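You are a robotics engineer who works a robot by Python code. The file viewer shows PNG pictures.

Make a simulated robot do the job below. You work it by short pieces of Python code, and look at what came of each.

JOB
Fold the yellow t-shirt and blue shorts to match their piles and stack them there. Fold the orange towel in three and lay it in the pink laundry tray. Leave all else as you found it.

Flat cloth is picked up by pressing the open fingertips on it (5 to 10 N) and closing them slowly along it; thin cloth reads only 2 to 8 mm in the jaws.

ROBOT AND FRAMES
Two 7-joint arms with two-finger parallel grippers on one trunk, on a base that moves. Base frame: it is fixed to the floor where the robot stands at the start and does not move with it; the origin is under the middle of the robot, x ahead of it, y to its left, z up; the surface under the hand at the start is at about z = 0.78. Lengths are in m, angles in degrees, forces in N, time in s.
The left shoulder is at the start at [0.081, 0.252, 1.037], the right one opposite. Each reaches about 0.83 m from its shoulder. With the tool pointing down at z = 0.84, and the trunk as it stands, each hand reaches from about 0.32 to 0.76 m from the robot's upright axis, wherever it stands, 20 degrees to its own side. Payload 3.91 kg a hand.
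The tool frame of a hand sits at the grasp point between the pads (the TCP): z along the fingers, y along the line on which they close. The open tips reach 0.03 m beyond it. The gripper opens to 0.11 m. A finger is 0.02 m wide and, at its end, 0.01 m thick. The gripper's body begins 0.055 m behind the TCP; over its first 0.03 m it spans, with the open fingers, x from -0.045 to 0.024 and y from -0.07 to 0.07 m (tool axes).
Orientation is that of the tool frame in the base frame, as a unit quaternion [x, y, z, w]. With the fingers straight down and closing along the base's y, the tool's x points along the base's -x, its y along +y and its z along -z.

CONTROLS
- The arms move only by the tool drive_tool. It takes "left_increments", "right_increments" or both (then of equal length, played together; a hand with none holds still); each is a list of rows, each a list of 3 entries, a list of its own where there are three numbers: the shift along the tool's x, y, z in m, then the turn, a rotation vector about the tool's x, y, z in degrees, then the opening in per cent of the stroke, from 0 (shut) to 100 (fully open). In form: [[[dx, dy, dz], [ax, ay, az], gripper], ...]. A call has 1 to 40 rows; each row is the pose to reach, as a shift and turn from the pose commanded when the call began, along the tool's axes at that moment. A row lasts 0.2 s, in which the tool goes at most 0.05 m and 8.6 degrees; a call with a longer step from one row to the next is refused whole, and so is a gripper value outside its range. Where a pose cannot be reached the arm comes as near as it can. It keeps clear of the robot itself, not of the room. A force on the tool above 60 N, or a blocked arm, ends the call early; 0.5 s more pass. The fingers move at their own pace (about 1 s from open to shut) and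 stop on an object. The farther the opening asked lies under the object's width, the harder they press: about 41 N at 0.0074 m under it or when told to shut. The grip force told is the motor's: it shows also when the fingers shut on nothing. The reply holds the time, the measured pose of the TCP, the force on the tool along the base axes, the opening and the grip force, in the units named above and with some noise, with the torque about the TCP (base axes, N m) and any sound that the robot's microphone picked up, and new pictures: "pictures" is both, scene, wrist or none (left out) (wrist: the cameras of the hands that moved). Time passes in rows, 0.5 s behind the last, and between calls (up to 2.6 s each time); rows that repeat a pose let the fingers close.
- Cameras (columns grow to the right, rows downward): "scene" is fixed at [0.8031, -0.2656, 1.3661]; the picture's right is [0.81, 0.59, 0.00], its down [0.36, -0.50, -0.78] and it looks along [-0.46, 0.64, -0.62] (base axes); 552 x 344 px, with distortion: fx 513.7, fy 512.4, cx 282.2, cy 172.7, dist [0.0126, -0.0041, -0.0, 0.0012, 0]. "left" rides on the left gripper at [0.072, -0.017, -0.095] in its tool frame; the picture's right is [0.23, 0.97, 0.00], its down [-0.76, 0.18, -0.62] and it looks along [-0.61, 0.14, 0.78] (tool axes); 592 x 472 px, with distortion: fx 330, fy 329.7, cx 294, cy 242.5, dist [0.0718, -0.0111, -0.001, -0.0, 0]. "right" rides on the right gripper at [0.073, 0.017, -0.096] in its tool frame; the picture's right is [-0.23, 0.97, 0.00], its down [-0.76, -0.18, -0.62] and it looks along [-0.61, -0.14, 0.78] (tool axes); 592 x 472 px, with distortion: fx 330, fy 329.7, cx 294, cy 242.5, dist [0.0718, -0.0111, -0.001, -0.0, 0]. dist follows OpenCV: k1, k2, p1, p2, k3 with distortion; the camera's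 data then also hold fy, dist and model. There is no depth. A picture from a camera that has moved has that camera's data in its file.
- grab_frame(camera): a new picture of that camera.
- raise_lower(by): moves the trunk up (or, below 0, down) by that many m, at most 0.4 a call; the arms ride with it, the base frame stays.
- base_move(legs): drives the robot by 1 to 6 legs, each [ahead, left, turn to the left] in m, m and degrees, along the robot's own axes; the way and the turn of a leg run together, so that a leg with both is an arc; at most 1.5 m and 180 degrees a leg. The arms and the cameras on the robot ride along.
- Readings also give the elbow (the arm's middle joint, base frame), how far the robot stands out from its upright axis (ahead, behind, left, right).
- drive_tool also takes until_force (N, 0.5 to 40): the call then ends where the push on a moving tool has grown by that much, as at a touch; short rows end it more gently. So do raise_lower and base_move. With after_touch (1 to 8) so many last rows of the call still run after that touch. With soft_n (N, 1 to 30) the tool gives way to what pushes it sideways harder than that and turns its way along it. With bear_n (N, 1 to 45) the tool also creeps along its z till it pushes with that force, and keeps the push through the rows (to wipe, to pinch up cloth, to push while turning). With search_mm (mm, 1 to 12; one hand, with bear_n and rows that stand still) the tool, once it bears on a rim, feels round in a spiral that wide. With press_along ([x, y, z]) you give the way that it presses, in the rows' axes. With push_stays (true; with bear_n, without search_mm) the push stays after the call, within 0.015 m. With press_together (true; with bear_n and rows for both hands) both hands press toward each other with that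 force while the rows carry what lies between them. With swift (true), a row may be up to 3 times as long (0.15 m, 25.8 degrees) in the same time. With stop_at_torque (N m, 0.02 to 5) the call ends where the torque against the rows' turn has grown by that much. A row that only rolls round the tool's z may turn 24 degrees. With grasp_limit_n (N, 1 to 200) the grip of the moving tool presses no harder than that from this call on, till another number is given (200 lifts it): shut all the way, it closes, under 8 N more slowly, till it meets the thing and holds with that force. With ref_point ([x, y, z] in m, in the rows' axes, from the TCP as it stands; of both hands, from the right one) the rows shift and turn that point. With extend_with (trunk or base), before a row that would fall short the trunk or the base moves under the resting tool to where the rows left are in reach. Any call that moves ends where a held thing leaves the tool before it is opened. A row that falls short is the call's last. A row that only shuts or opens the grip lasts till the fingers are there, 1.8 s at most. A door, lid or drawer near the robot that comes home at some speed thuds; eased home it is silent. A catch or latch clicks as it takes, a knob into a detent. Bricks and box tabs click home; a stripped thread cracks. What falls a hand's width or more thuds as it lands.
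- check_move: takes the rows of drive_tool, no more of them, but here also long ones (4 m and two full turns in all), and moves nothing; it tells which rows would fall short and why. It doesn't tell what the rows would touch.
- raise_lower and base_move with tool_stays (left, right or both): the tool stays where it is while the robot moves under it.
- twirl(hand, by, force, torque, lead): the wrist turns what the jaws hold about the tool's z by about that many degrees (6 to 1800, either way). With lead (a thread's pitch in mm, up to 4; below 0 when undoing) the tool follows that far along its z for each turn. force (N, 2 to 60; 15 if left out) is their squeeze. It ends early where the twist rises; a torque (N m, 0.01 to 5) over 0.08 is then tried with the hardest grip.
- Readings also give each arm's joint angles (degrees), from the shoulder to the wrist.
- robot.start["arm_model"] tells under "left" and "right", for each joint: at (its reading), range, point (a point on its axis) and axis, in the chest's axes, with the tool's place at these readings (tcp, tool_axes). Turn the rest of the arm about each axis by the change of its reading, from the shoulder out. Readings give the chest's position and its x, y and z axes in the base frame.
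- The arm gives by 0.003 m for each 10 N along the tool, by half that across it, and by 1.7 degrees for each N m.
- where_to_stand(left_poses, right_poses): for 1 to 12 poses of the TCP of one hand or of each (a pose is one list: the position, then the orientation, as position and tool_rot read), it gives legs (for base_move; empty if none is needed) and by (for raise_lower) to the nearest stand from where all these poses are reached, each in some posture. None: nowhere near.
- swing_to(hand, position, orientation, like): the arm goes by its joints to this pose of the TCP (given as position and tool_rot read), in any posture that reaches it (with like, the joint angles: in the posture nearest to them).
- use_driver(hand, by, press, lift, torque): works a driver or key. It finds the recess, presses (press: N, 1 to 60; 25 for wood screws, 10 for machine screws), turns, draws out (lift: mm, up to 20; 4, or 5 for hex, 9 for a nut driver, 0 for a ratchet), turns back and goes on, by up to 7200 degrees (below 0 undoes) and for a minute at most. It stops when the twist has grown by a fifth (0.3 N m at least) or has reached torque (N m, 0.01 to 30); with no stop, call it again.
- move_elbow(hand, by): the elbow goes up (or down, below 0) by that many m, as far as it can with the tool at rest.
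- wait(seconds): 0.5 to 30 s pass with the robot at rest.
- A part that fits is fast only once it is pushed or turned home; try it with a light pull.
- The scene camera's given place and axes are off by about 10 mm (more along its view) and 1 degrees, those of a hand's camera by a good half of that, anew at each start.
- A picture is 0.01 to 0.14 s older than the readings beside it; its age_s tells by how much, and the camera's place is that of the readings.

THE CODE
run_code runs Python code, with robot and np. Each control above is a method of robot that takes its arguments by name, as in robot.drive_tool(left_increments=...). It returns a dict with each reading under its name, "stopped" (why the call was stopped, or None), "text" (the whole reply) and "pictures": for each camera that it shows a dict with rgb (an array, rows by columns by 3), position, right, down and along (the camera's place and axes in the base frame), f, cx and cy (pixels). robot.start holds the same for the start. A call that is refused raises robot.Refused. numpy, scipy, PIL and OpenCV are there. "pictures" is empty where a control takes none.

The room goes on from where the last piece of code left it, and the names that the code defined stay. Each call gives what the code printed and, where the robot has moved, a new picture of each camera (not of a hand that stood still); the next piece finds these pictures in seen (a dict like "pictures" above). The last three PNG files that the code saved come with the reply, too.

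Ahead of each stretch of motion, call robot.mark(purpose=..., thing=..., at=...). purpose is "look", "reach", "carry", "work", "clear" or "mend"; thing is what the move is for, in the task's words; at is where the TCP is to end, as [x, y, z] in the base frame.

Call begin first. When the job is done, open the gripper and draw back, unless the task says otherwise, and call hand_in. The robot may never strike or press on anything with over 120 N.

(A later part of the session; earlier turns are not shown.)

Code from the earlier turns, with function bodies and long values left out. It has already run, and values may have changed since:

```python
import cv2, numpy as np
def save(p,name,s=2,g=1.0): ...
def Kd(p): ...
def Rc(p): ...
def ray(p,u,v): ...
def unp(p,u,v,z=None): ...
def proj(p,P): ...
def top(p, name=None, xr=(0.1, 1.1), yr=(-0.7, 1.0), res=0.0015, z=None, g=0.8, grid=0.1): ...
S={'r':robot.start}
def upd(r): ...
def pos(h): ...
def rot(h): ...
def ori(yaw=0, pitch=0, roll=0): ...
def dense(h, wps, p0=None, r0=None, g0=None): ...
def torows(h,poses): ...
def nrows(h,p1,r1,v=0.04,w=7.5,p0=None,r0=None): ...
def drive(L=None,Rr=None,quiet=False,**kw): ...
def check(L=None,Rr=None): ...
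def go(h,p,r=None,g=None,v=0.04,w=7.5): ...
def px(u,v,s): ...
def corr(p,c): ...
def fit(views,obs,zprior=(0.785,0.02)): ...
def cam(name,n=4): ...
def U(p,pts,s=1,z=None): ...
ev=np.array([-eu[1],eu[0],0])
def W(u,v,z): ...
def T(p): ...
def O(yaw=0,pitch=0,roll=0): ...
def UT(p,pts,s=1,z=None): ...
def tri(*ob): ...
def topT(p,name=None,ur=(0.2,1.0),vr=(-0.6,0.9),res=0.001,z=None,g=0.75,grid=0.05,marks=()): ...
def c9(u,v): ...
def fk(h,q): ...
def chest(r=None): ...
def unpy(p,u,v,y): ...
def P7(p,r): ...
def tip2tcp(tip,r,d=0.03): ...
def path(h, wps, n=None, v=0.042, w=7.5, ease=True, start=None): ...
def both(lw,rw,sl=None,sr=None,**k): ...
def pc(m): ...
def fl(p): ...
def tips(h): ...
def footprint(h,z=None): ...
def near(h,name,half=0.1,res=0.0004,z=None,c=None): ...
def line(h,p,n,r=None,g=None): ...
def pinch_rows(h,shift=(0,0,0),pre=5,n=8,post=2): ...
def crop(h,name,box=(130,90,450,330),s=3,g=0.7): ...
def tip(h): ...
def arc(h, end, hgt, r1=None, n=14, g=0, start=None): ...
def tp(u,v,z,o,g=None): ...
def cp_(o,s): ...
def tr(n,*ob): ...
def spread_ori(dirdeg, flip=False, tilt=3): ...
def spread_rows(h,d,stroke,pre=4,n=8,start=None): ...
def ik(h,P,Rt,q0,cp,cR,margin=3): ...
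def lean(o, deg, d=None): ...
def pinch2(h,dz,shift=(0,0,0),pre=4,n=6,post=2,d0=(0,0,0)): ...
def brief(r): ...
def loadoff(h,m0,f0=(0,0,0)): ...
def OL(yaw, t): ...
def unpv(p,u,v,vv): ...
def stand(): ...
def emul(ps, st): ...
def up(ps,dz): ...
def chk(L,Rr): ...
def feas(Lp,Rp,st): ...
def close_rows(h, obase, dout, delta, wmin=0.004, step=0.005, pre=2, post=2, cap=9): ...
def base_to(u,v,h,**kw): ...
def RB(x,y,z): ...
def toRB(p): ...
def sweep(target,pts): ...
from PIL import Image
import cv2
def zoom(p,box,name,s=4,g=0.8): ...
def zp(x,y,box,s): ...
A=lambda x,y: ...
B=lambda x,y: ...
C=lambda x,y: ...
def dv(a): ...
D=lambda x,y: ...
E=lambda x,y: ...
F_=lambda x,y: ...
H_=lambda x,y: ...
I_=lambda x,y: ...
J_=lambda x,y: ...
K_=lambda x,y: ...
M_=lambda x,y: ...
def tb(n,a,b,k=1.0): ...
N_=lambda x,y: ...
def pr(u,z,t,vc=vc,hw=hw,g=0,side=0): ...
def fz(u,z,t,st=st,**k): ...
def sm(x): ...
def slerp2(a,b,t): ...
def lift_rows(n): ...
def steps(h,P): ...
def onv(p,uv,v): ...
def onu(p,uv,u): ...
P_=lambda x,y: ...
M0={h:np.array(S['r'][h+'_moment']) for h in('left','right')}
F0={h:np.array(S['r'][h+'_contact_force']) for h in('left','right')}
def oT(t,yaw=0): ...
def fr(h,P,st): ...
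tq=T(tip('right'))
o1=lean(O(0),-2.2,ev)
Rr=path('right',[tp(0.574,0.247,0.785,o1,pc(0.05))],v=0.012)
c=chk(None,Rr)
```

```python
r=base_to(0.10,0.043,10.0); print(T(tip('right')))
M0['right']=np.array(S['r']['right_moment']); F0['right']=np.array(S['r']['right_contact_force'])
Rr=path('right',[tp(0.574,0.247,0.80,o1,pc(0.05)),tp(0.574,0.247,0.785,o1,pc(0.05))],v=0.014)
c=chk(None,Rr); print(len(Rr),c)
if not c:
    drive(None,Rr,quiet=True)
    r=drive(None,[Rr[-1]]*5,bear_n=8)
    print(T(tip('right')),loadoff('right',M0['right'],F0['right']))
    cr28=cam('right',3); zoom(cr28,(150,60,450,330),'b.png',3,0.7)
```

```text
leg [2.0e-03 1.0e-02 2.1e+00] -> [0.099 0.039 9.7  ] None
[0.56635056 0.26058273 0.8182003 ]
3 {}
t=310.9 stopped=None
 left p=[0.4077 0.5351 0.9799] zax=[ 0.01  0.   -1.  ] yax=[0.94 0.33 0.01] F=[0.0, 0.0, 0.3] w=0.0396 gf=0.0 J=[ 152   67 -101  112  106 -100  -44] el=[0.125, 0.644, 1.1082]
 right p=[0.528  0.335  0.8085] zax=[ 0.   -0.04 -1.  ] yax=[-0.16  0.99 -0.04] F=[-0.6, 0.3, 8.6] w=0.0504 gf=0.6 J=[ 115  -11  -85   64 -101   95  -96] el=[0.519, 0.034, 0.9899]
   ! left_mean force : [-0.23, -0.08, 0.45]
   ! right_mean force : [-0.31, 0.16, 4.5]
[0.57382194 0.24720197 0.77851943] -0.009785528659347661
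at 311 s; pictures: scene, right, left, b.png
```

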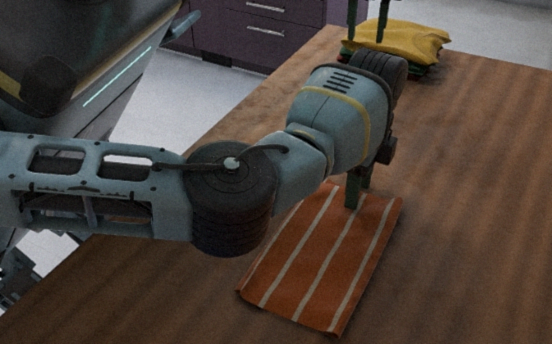

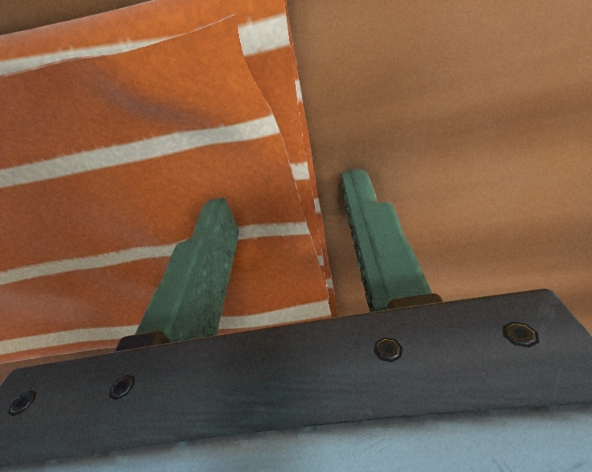

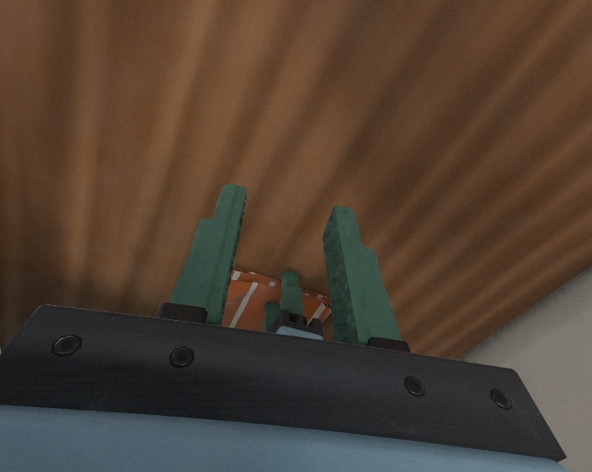

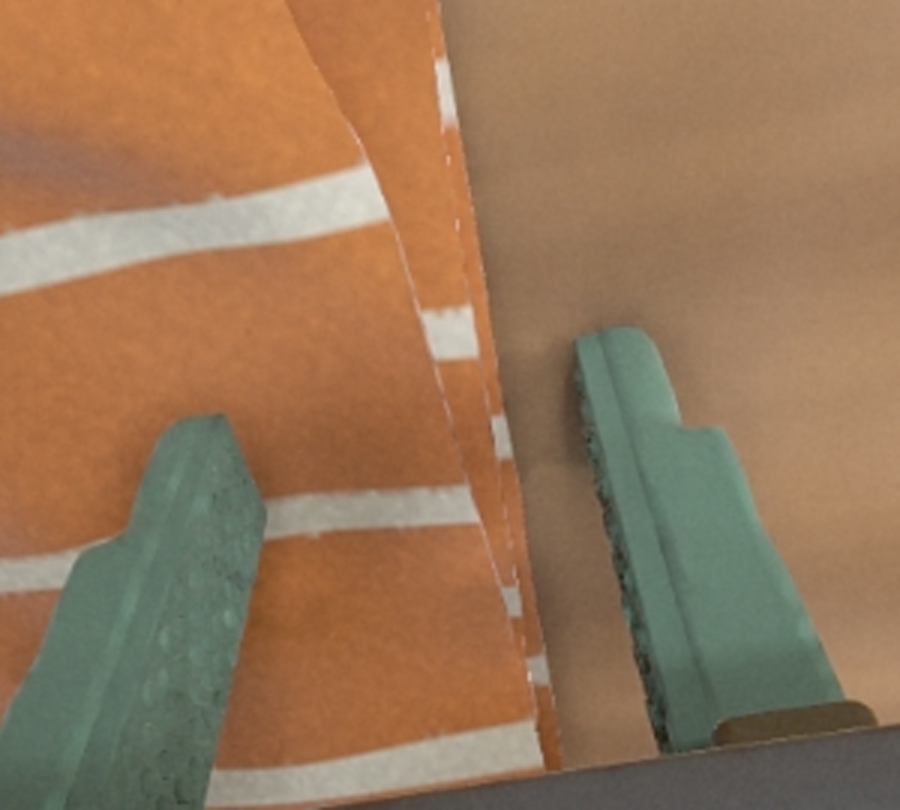

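```python
robot.mark(purpose='work',thing='folded orange towel (pinch its end)',at=fl(pos('right')))
Rr=close_rows('right',O(0),ev,0.0027,pre=1,cap=7,wmin=0.006)
c=chk(None,Rr); print(len(Rr),c)
if not c:
    r=drive(None,Rr,bear_n=8)
    print(T(tip('right')))
    cr29=cam('right',3); zoom(cr29,(150,0,450,330),'b.png',3,0.7); cl29=cam('left',3); zoom(cl29,(200,220,380,350),'a.png',5,0.7)
```

```text
12 {}
t=313.5 stopped=None
 left p=[0.4078 0.5353 0.9799] zax=[ 0.01  0.   -1.  ] yax=[0.94 0.33 0.01] F=[-0.4, 0.0, 0.7] w=0.0396 gf=0.0 J=[ 152   67 -101  112  106 -100  -44] el=[0.125, 0.644, 1.1082]
 right p=[0.5302 0.3162 0.8086] zax=[ 0.02 -0.12 -0.99] yax=[-0.15  0.98 -0.13] F=[-0.1, 2.3, 8.5] w=0.0067 gf=26.2 J=[ 116  -10  -86   66 -100   99  -94] el=[0.521, 0.031, 0.9941]
   ! left_mean force : [-0.25, -0.02, 0.42]
   ! right_mean force : [-0.42, 2.08, 7.41]
[0.57313449 0.2255811  0.77883965]
at 314 s; pictures: scene, right, b.png, a.png
```

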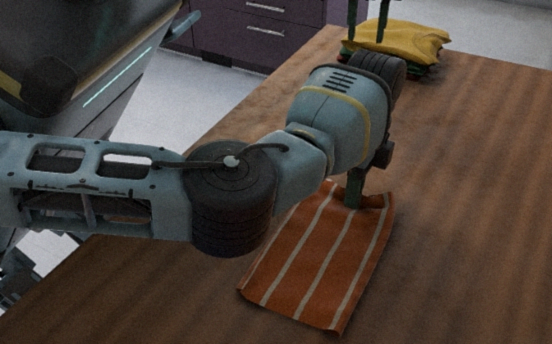

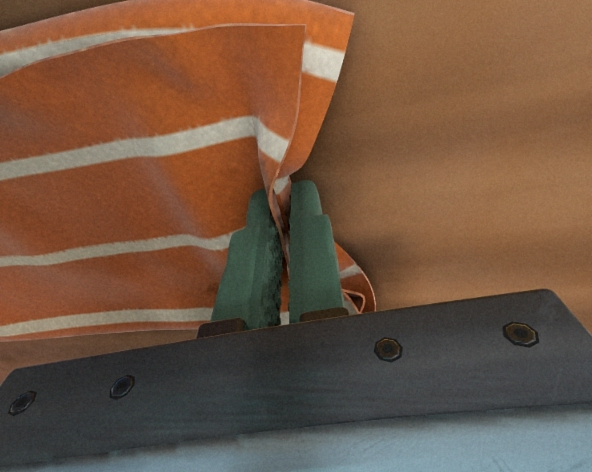

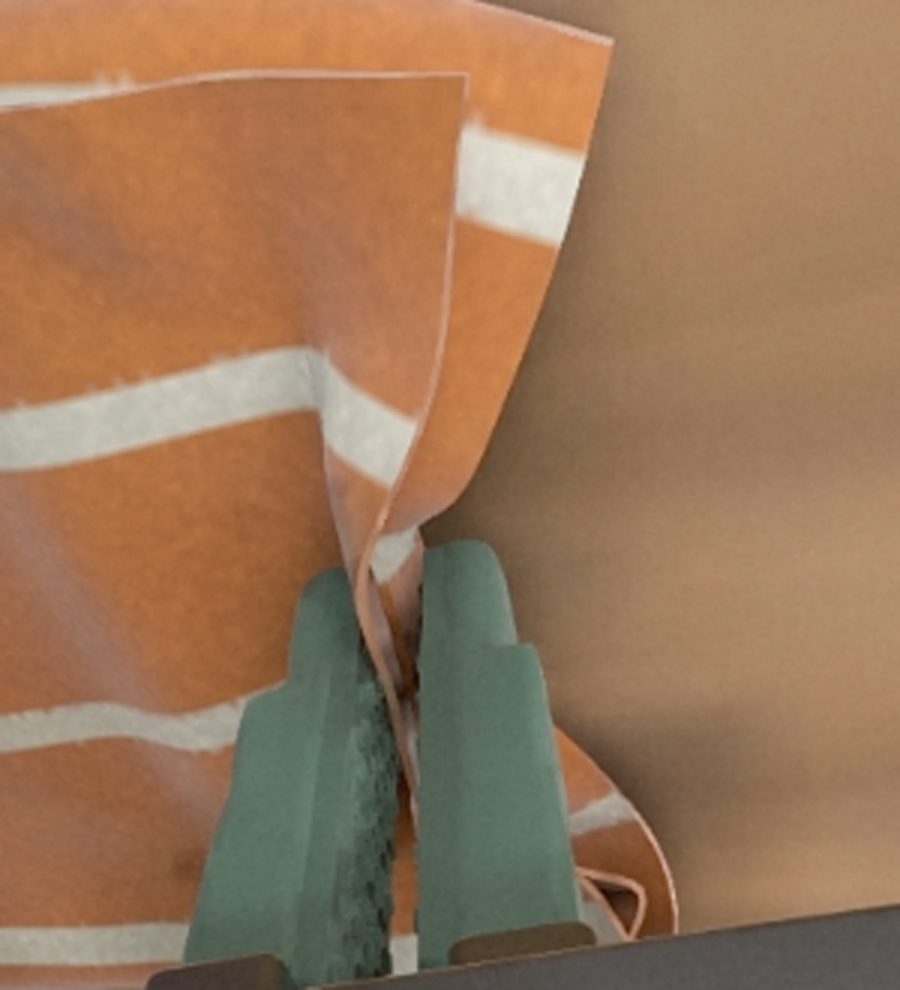

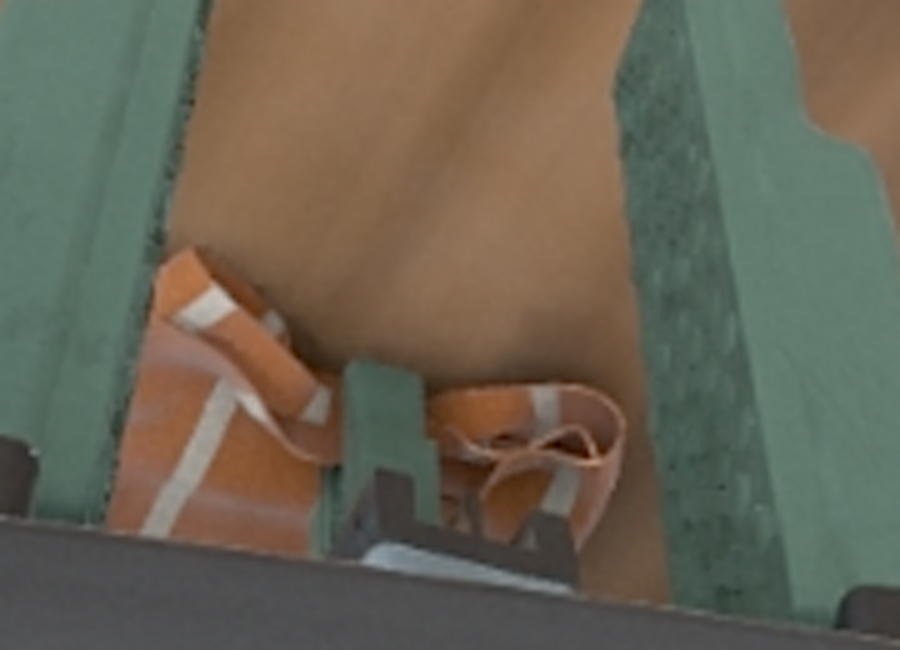

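```python
robot.mark(purpose='carry',thing='folded orange towel to the pink tray',at=fl(W(0.76,-0.21,0.82)))
Rr=path('right',[tp(0.574,0.218,0.815,oT(8),0),tp(0.574,0.18,0.88,oT(12),0)],v=0.024)
c=chk(None,Rr); print(len(Rr),c)
if not c:
    r=drive(None,Rr)
    cl30=cam('left',2); zoom(cl30,(200,200,380,350),'a.png',5,0.7); cs30=cam('scene',3); zoom(cs30,(220,130,420,344),'c.png',4,0.55)
```

```text
5 {}
t=315.0 stopped=None
 left p=[0.4081 0.5353 0.9795] zax=[ 0.01  0.   -1.  ] yax=[0.94 0.33 0.01] F=[0.4, -0.2, 0.5] w=0.0396 gf=0.0 J=[ 152   67 -101  112  106 -100  -44] el=[0.125, 0.644, 1.1082]
 right p=[0.5383 0.2724 0.9058] zax=[ 0.03 -0.21 -0.98] yax=[-0.15  0.97 -0.21] F=[-0.3, 0.1, -0.2] w=0.0064 gf=25.0 J=[134  -5 -94  73 -79 100 -93] el=[0.5361, 0.0029, 1.094]
at 315 s; pictures: scene, right, a.png, c.png
```

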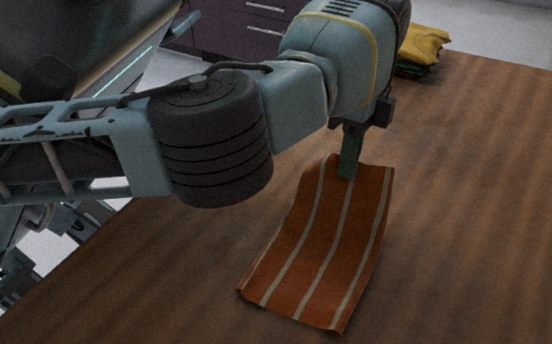

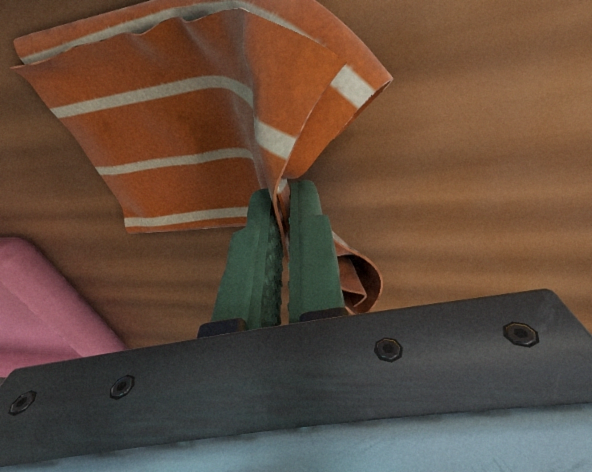

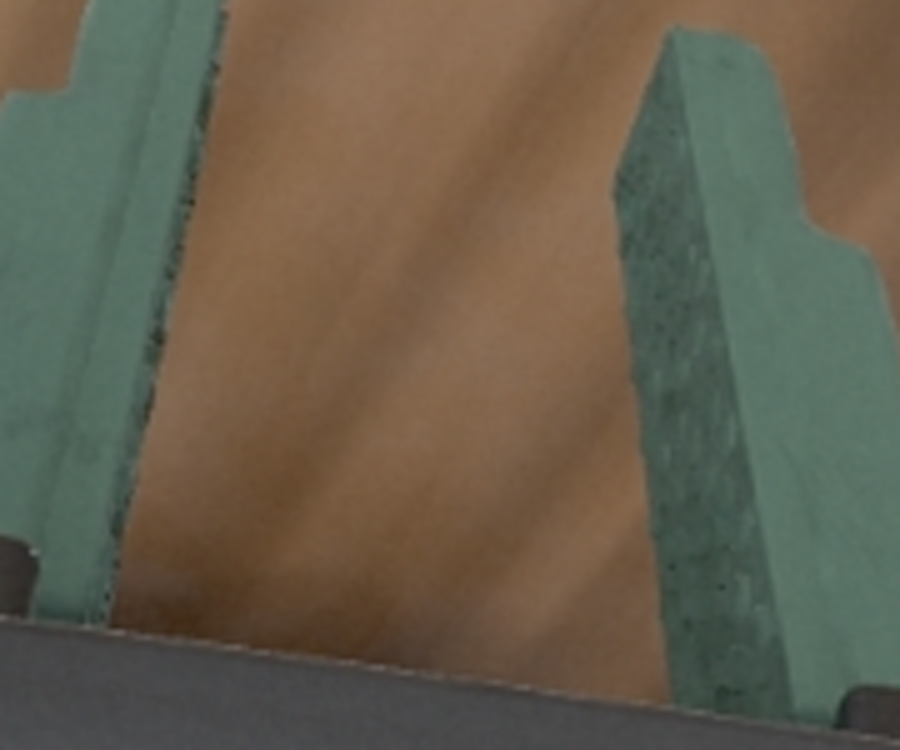

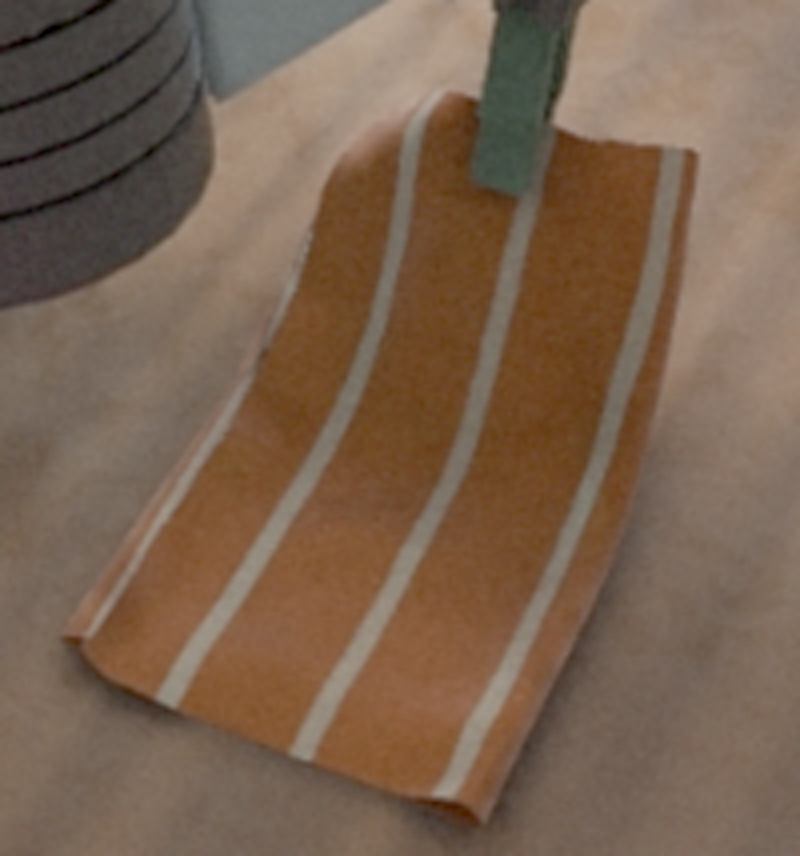

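```python
RW=[tp(0.574,0.10,0.965,oT(15),0),tp(0.585,0.02,1.05,oT(18),0),tp(0.64,-0.08,1.10,oT(22),0),tp(0.73,-0.27,1.10,oT(33),0),tp(0.76,-0.40,1.085,oT(43),0),tp(0.76,-0.462,1.06,oT(47),0)]
Rr=path('right',RW,v=0.027,w=5)
c=chk(None,Rr); print(len(Rr),c)
```

```text
31 {}
at 315 s; pictures: scene
```

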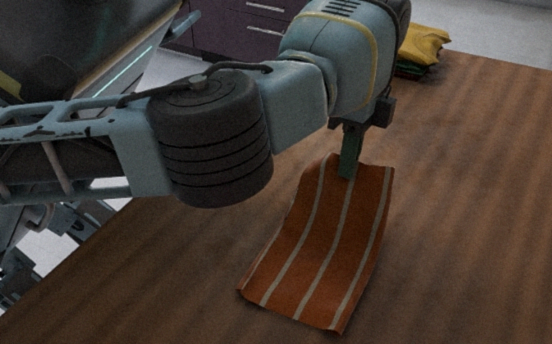

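```python
r=drive(None,Rr); print(T(r['right_elbow']),T(tip('right')))
```

```text
t=321.7 stopped=None
 left p=[0.4082 0.5354 0.9797] zax=[ 0.01  0.   -1.  ] yax=[0.94 0.33 0.01] F=[0.1, 0.1, 0.4] w=0.0396 gf=0.0 J=[ 152   67 -101  112  106 -100  -44] el=[0.1261, 0.644, 1.1071]
 right p=[ 0.8187 -0.3154  1.0819] zax=[ 0.12 -0.72 -0.68] yax=[-0.11  0.67 -0.73] F=[-3.2, 0.8, -0.8] w=0.0060 gf=24.0 J=[ 162   46 -128   63 -110  107 -170] el=[0.5151, -0.3002, 1.1749]
[ 0.46179664 -0.37708343  1.1749    ] [ 0.75934595 -0.46149916  1.0614067 ]
at 322 s; pictures: scene, right
```

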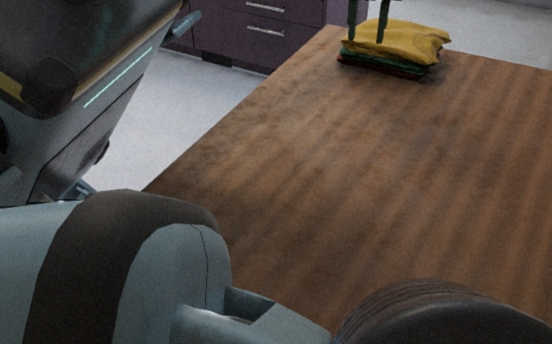

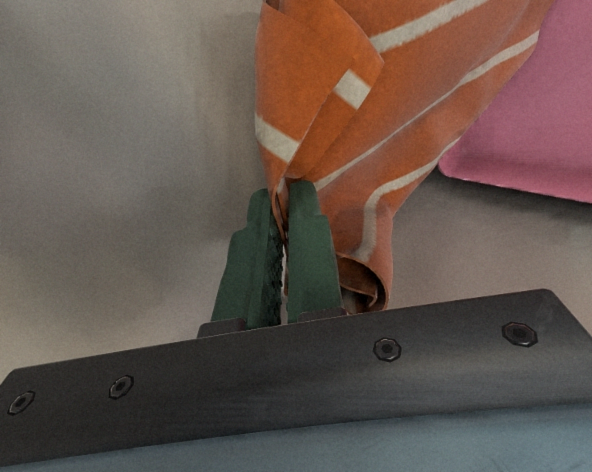

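```python
cr31=cam('right',4)
im=((cr31['rgb']/255.)**0.7*255).astype(np.uint8); im=cv2.resize(im,None,fx=2,fy=2,interpolation=cv2.INTER_CUBIC)
def poly(im,p,pts,col,s=2):
    P=np.concatenate([np.linspace(W(*a),W(*b),25) for a,b in zip(pts[:-1],pts[1:])]); q=proj(p,P)
    for a,b in zip(q[:-1],q[1:]):
        if np.all(np.isfinite(a)) and np.all(np.isfinite(b)): cv2.line(im,tuple(int(x) for x in (a+0.5)*s),tuple(int(x) for x in (b+0.5)*s),col,1)
rim=[(0.646,-0.165,0.83),(0.875,-0.165,0.83),(0.875,-0.505,0.83),(0.646,-0.505,0.83),(0.646,-0.165,0.83)]
poly(im,cr31,rim,(0,255,0)); tq=T(tip('right'))
poly(im,cr31,[(tq[0]+0.078,tq[1],tq[2]),(tq[0]+0.078,tq[1],tq[2]-0.24),(tq[0]-0.078,tq[1],tq[2]-0.24),(tq[0]-0.078,tq[1],tq[2])],(0,255,255))
poly(im,cr31,[(tq[0],tq[1],tq[2]),(tq[0],tq[1],tq[2]-0.24)],(255,255,0))
Image.fromarray(im).save('a.png'); print(T(cr31['position']))
```

```text
[ 0.68806977 -0.35601592  1.1357176 ]
at 323 s; pictures: a.png
```

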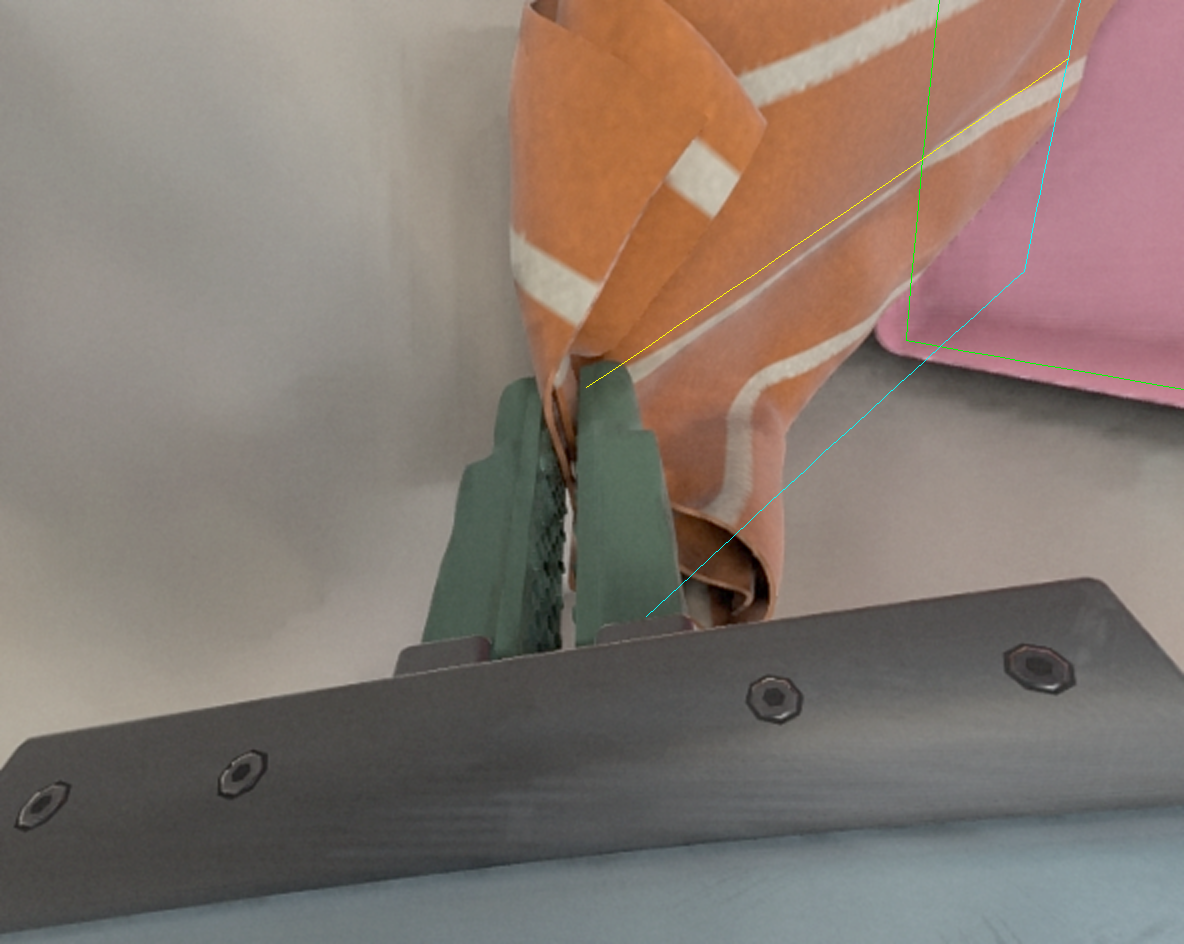

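```python
RW=[tp(0.76,-0.459,1.025,oT(44),0),tp(0.76,-0.42,0.978,oT(38),0),tp(0.76,-0.36,0.92,oT(33),0)]
Rr=path('right',RW,v=0.018,w=4)
c=chk(None,Rr); print(len(Rr),c)
def showR(name='a.png'):
    p=cam('right',3); im=((p['rgb']/255.)**0.7*255).astype(np.uint8); im=cv2.resize(im,None,fx=2,fy=2,interpolation=cv2.INTER_CUBIC)
    poly(im,p,rim,(0,255,0)); Image.fromarray(im).save(name); return p
if not c:
    r=drive(None,Rr); print(T(r['right_elbow']),T(tip('right'))); cr32=showR()
```

```text
11 {}
t=326.0 stopped=None
 left p=[0.4081 0.5353 0.9798] zax=[ 0.01  0.   -1.  ] yax=[0.94 0.33 0.01] F=[0.0, 0.2, 0.5] w=0.0396 gf=0.1 J=[ 152   67 -101  112  106 -100  -44] el=[0.1261, 0.644, 1.1071]
 right p=[ 0.8041 -0.2206  0.9445] zax=[ 0.08 -0.54 -0.83] yax=[-0.13  0.82 -0.55] F=[-2.4, 0.6, 0.1] w=0.0060 gf=23.8 J=[ 149   47 -121   75  -99  101 -149] el=[0.5379, -0.296, 1.1271]
[ 0.48497296 -0.37650185  1.1271    ] [ 0.75961992 -0.36021089  0.91947015]
at 326 s; pictures: scene, right, a.png
```

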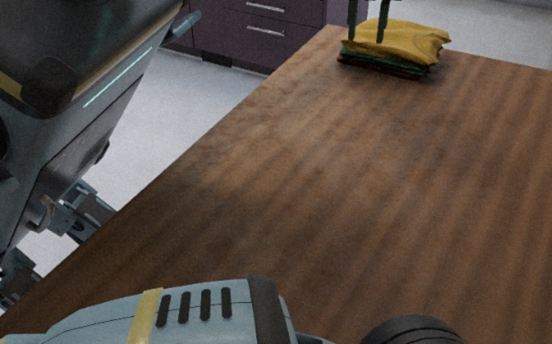

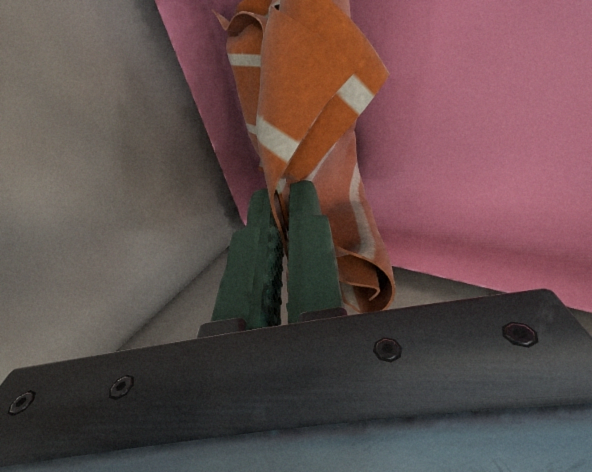

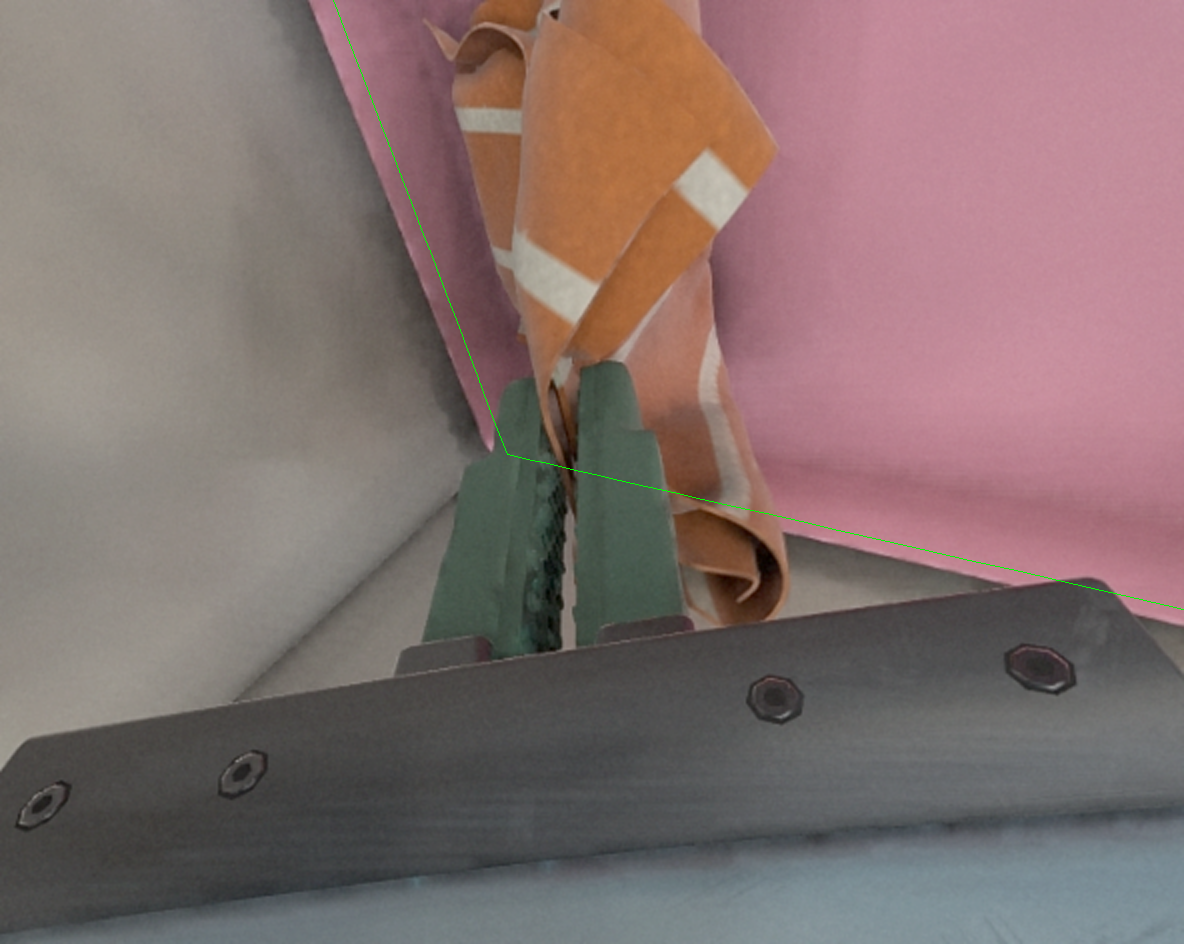

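```python
cr32=cam('right',8)
zoom(cr32,(180,0,420,200),'a.png',5,0.6)
topT(cr32,'b.png',ur=(0.64,0.90),vr=(-0.54,-0.25),res=0.0003,z=0.79,g=0.7,grid=0.02)
print(T(cr32['position']))
```

```text
[ 0.6897204  -0.2746232   1.01647466]
at 326 s; pictures: a.png, b.png
```

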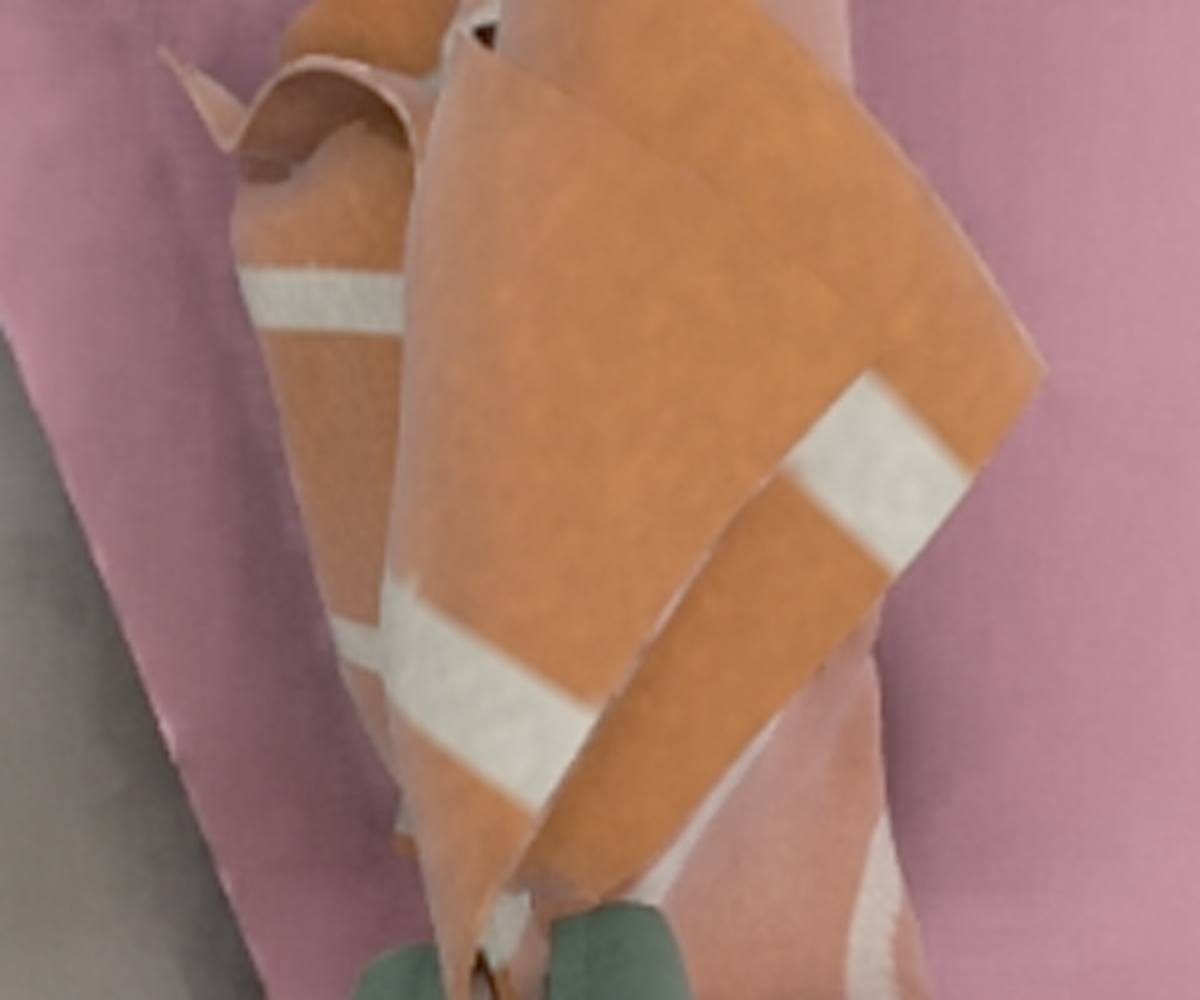

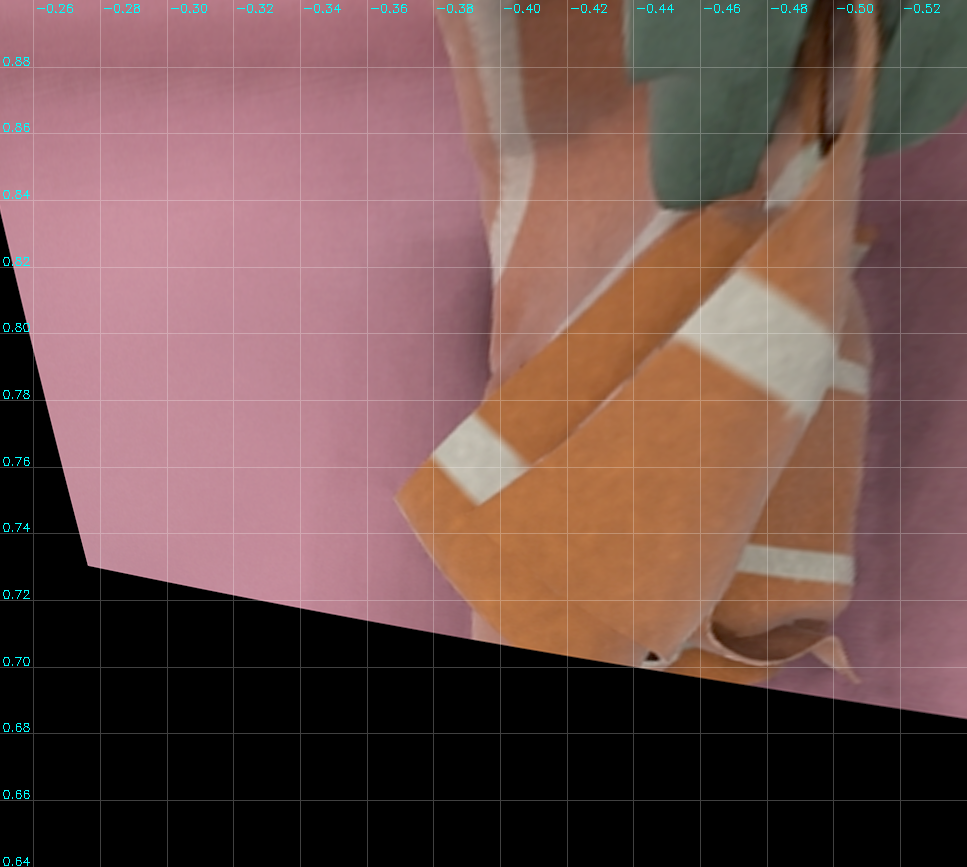

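```python
RW=[tp(0.76,-0.30,0.868,oT(32),0),tp(0.76,-0.255,0.825,oT(33),0),tp(0.76,-0.230,0.803,oT(33),0)]
Rr=path('right',RW,v=0.018,w=4)
c=chk(None,Rr); print(len(Rr),c)
if not c:
    r=drive(None,Rr); print(T(r['right_elbow']),T(tip('right'))); cr33=showR()
```

```text
11 {}
t=329.0 stopped=None
 left p=[0.4081 0.5353 0.9798] zax=[ 0.01  0.   -1.  ] yax=[0.94 0.33 0.01] F=[-0.1, 0.0, 0.4] w=0.0396 gf=0.0 J=[ 152   67 -101  112  106 -100  -44] el=[0.1261, 0.644, 1.1071]
 right p=[ 0.784  -0.0923  0.829 ] zax=[ 0.09 -0.53 -0.84] yax=[-0.13  0.83 -0.54] F=[-2.0, 0.8, 0.1] w=0.0060 gf=23.6 J=[ 136   33 -120   74  -96   95 -132] el=[0.5741, -0.214, 1.081]
[ 0.5335549  -0.30117433  1.081     ] [ 0.76003291 -0.22998541  0.80373571]
at 329 s; pictures: scene, right, a.png
```

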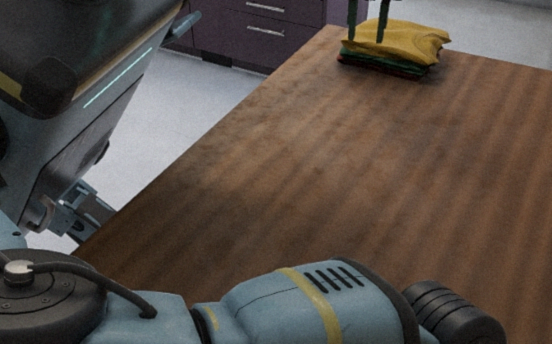

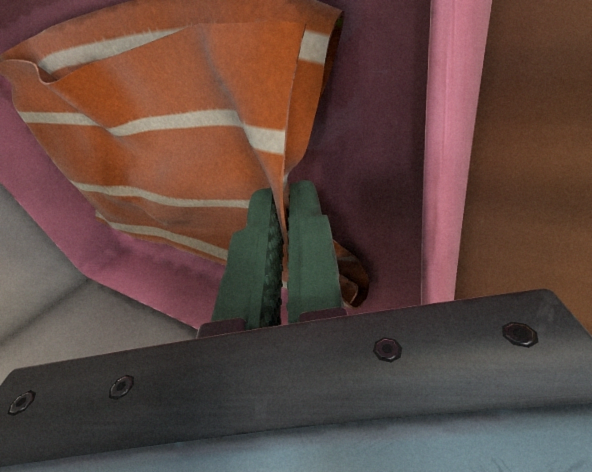

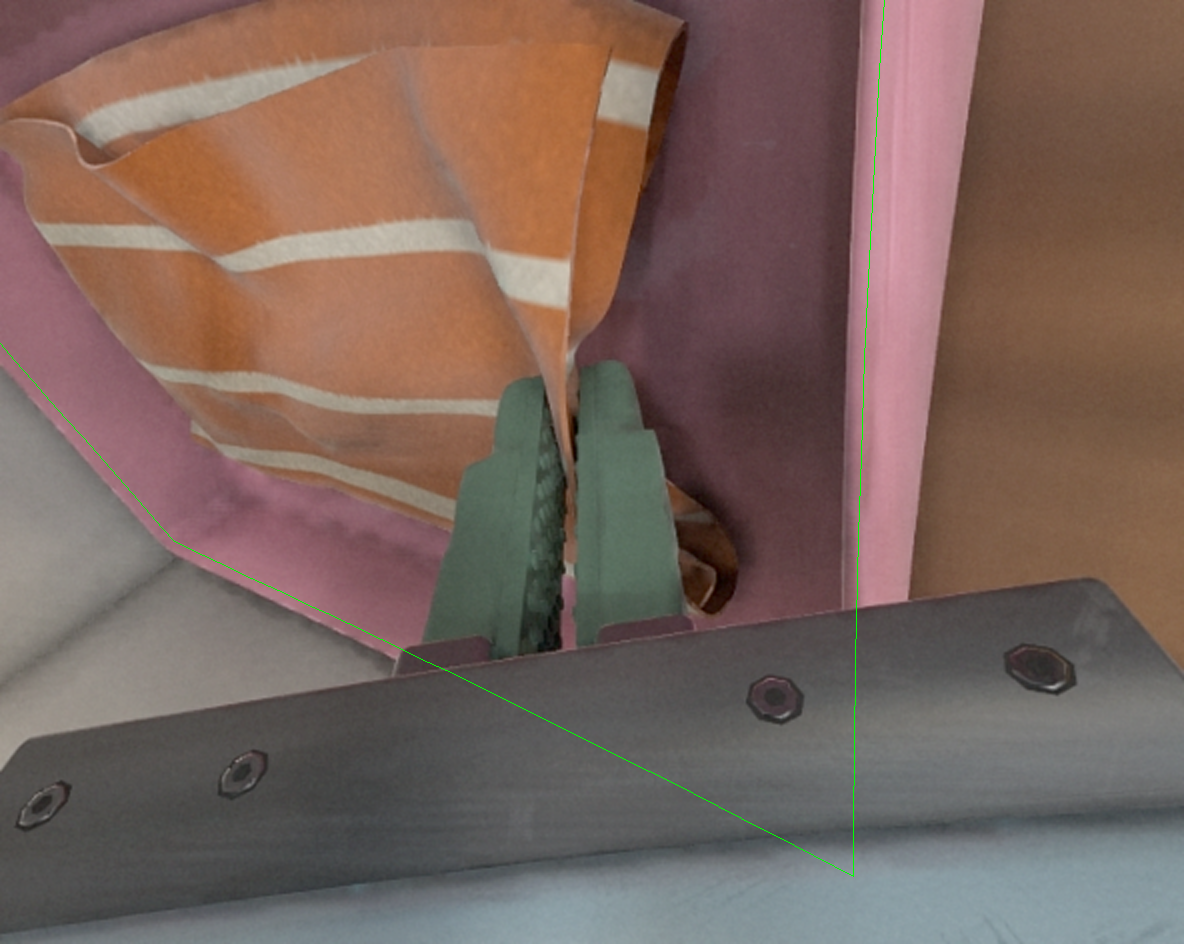

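```python
cr33=cam('right',8)
topT(cr33,'b.png',ur=(0.62,0.90),vr=(-0.54,-0.14),res=0.0004,z=0.79,g=0.7,grid=0.02)
zoom(cr33,(0,0,300,290),'a.png',4,0.65); print(T(cr33['position']))
```

```text
[ 0.68902172 -0.14601759  0.90149977]
at 329 s; pictures: b.png, a.png
```

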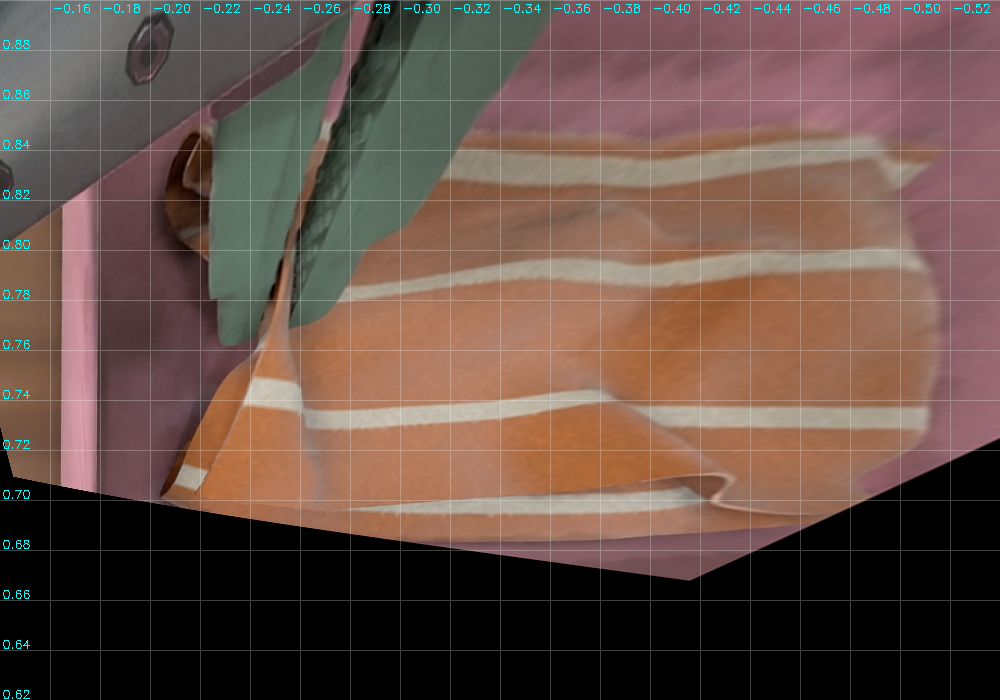

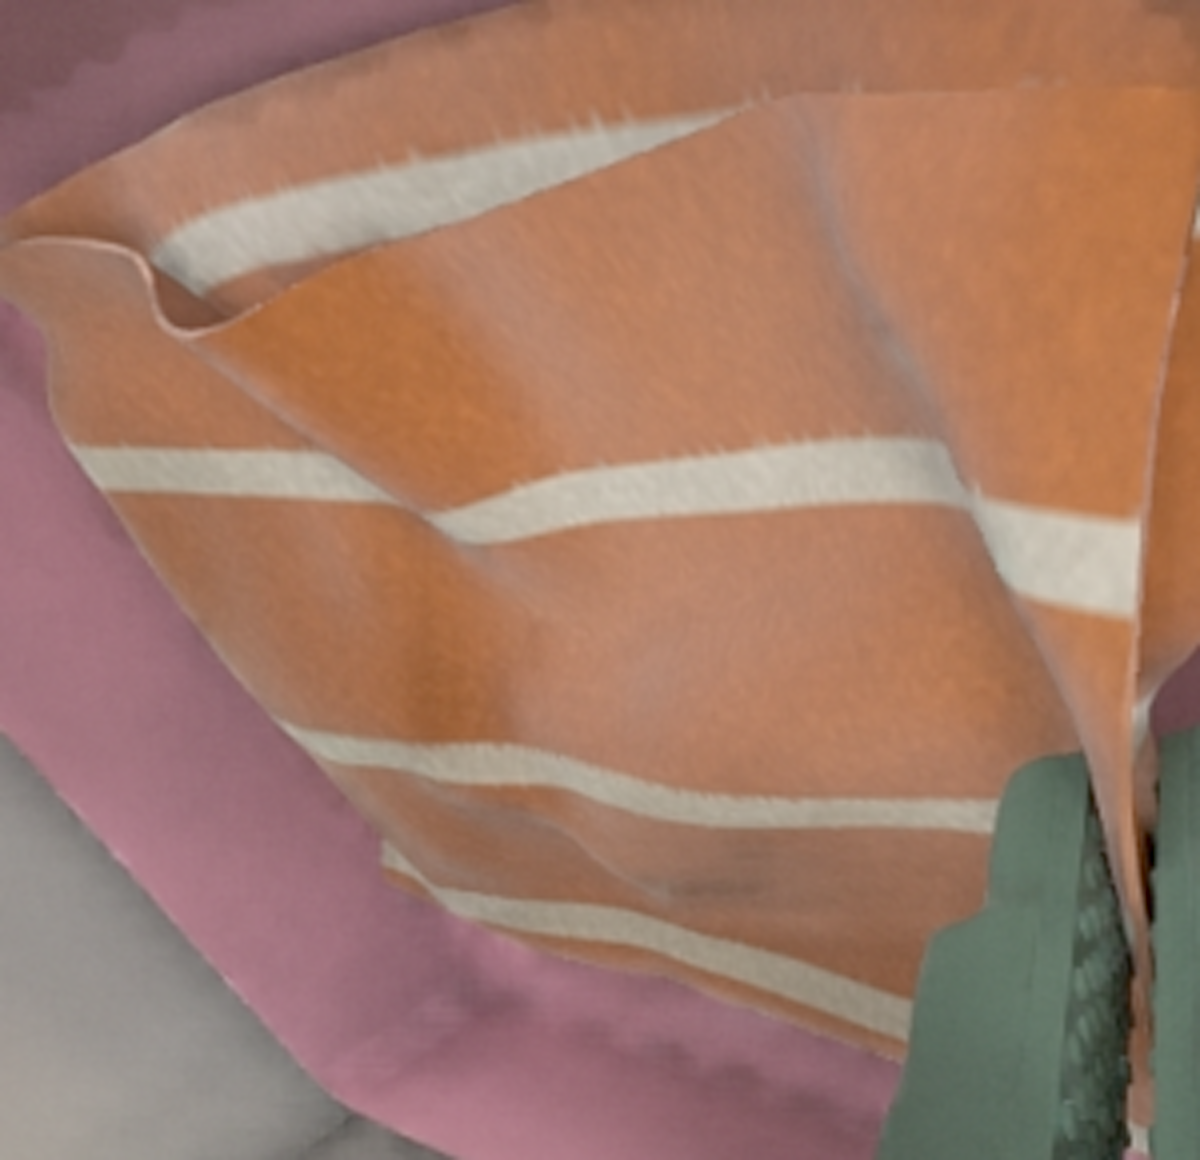

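```python
robot.mark(purpose='clear',thing='folded orange towel in the tray',at=fl(W(0.70,-0.29,0.98)))
g1=pc(0.02)
a=tp(0.76,-0.226,0.80,oT(34),0)
R0=dense('right',[(a[0],a[1],0,1),(None,None,g1,2),(None,None,None,1)])
RW=[tp(0.76,-0.205,0.828,oT(32),g1),tp(0.75,-0.21,0.88,oT(22),pc(0.04)),tp(0.70,-0.29,0.95,oT(8),pc(0.085))]
Rr=R0+path('right',RW,start=R0[-1],v=0.022,w=5)
c=chk(None,Rr); print(len(Rr),c)
if not c:
    r=drive(None,Rr); print(T(r['right_elbow']),T(tip('right')))
    cr34=cam('right',6); save(cr34,'a.png',2,0.7)
    topT(cr34,'b.png',ur=(0.62,0.90),vr=(-0.54,-0.14),res=0.0004,z=0.79,g=0.7,grid=0.02)
```

```text
15 {}
t=332.5 stopped=None
 left p=[0.4081 0.5354 0.9797] zax=[ 0.01  0.   -1.  ] yax=[0.94 0.33 0.01] F=[0.1, 0.2, 0.4] w=0.0396 gf=0.0 J=[ 152   67 -101  112  106 -100  -44] el=[0.1251, 0.6441, 1.1082]
 right p=[ 0.7373 -0.1716  0.9802] zax=[ 0.02 -0.14 -0.99] yax=[-0.16  0.98 -0.14] F=[-0.6, 0.3, 0.1] w=0.0846 gf=0.1 J=[ 152   58 -108   88  -82  102 -143] el=[0.507, -0.349, 1.124]
[ 0.44616236 -0.4240155   1.124     ] [ 0.70116297 -0.28913265  0.95051145]
at 332 s; pictures: scene, right, a.png, b.png
```

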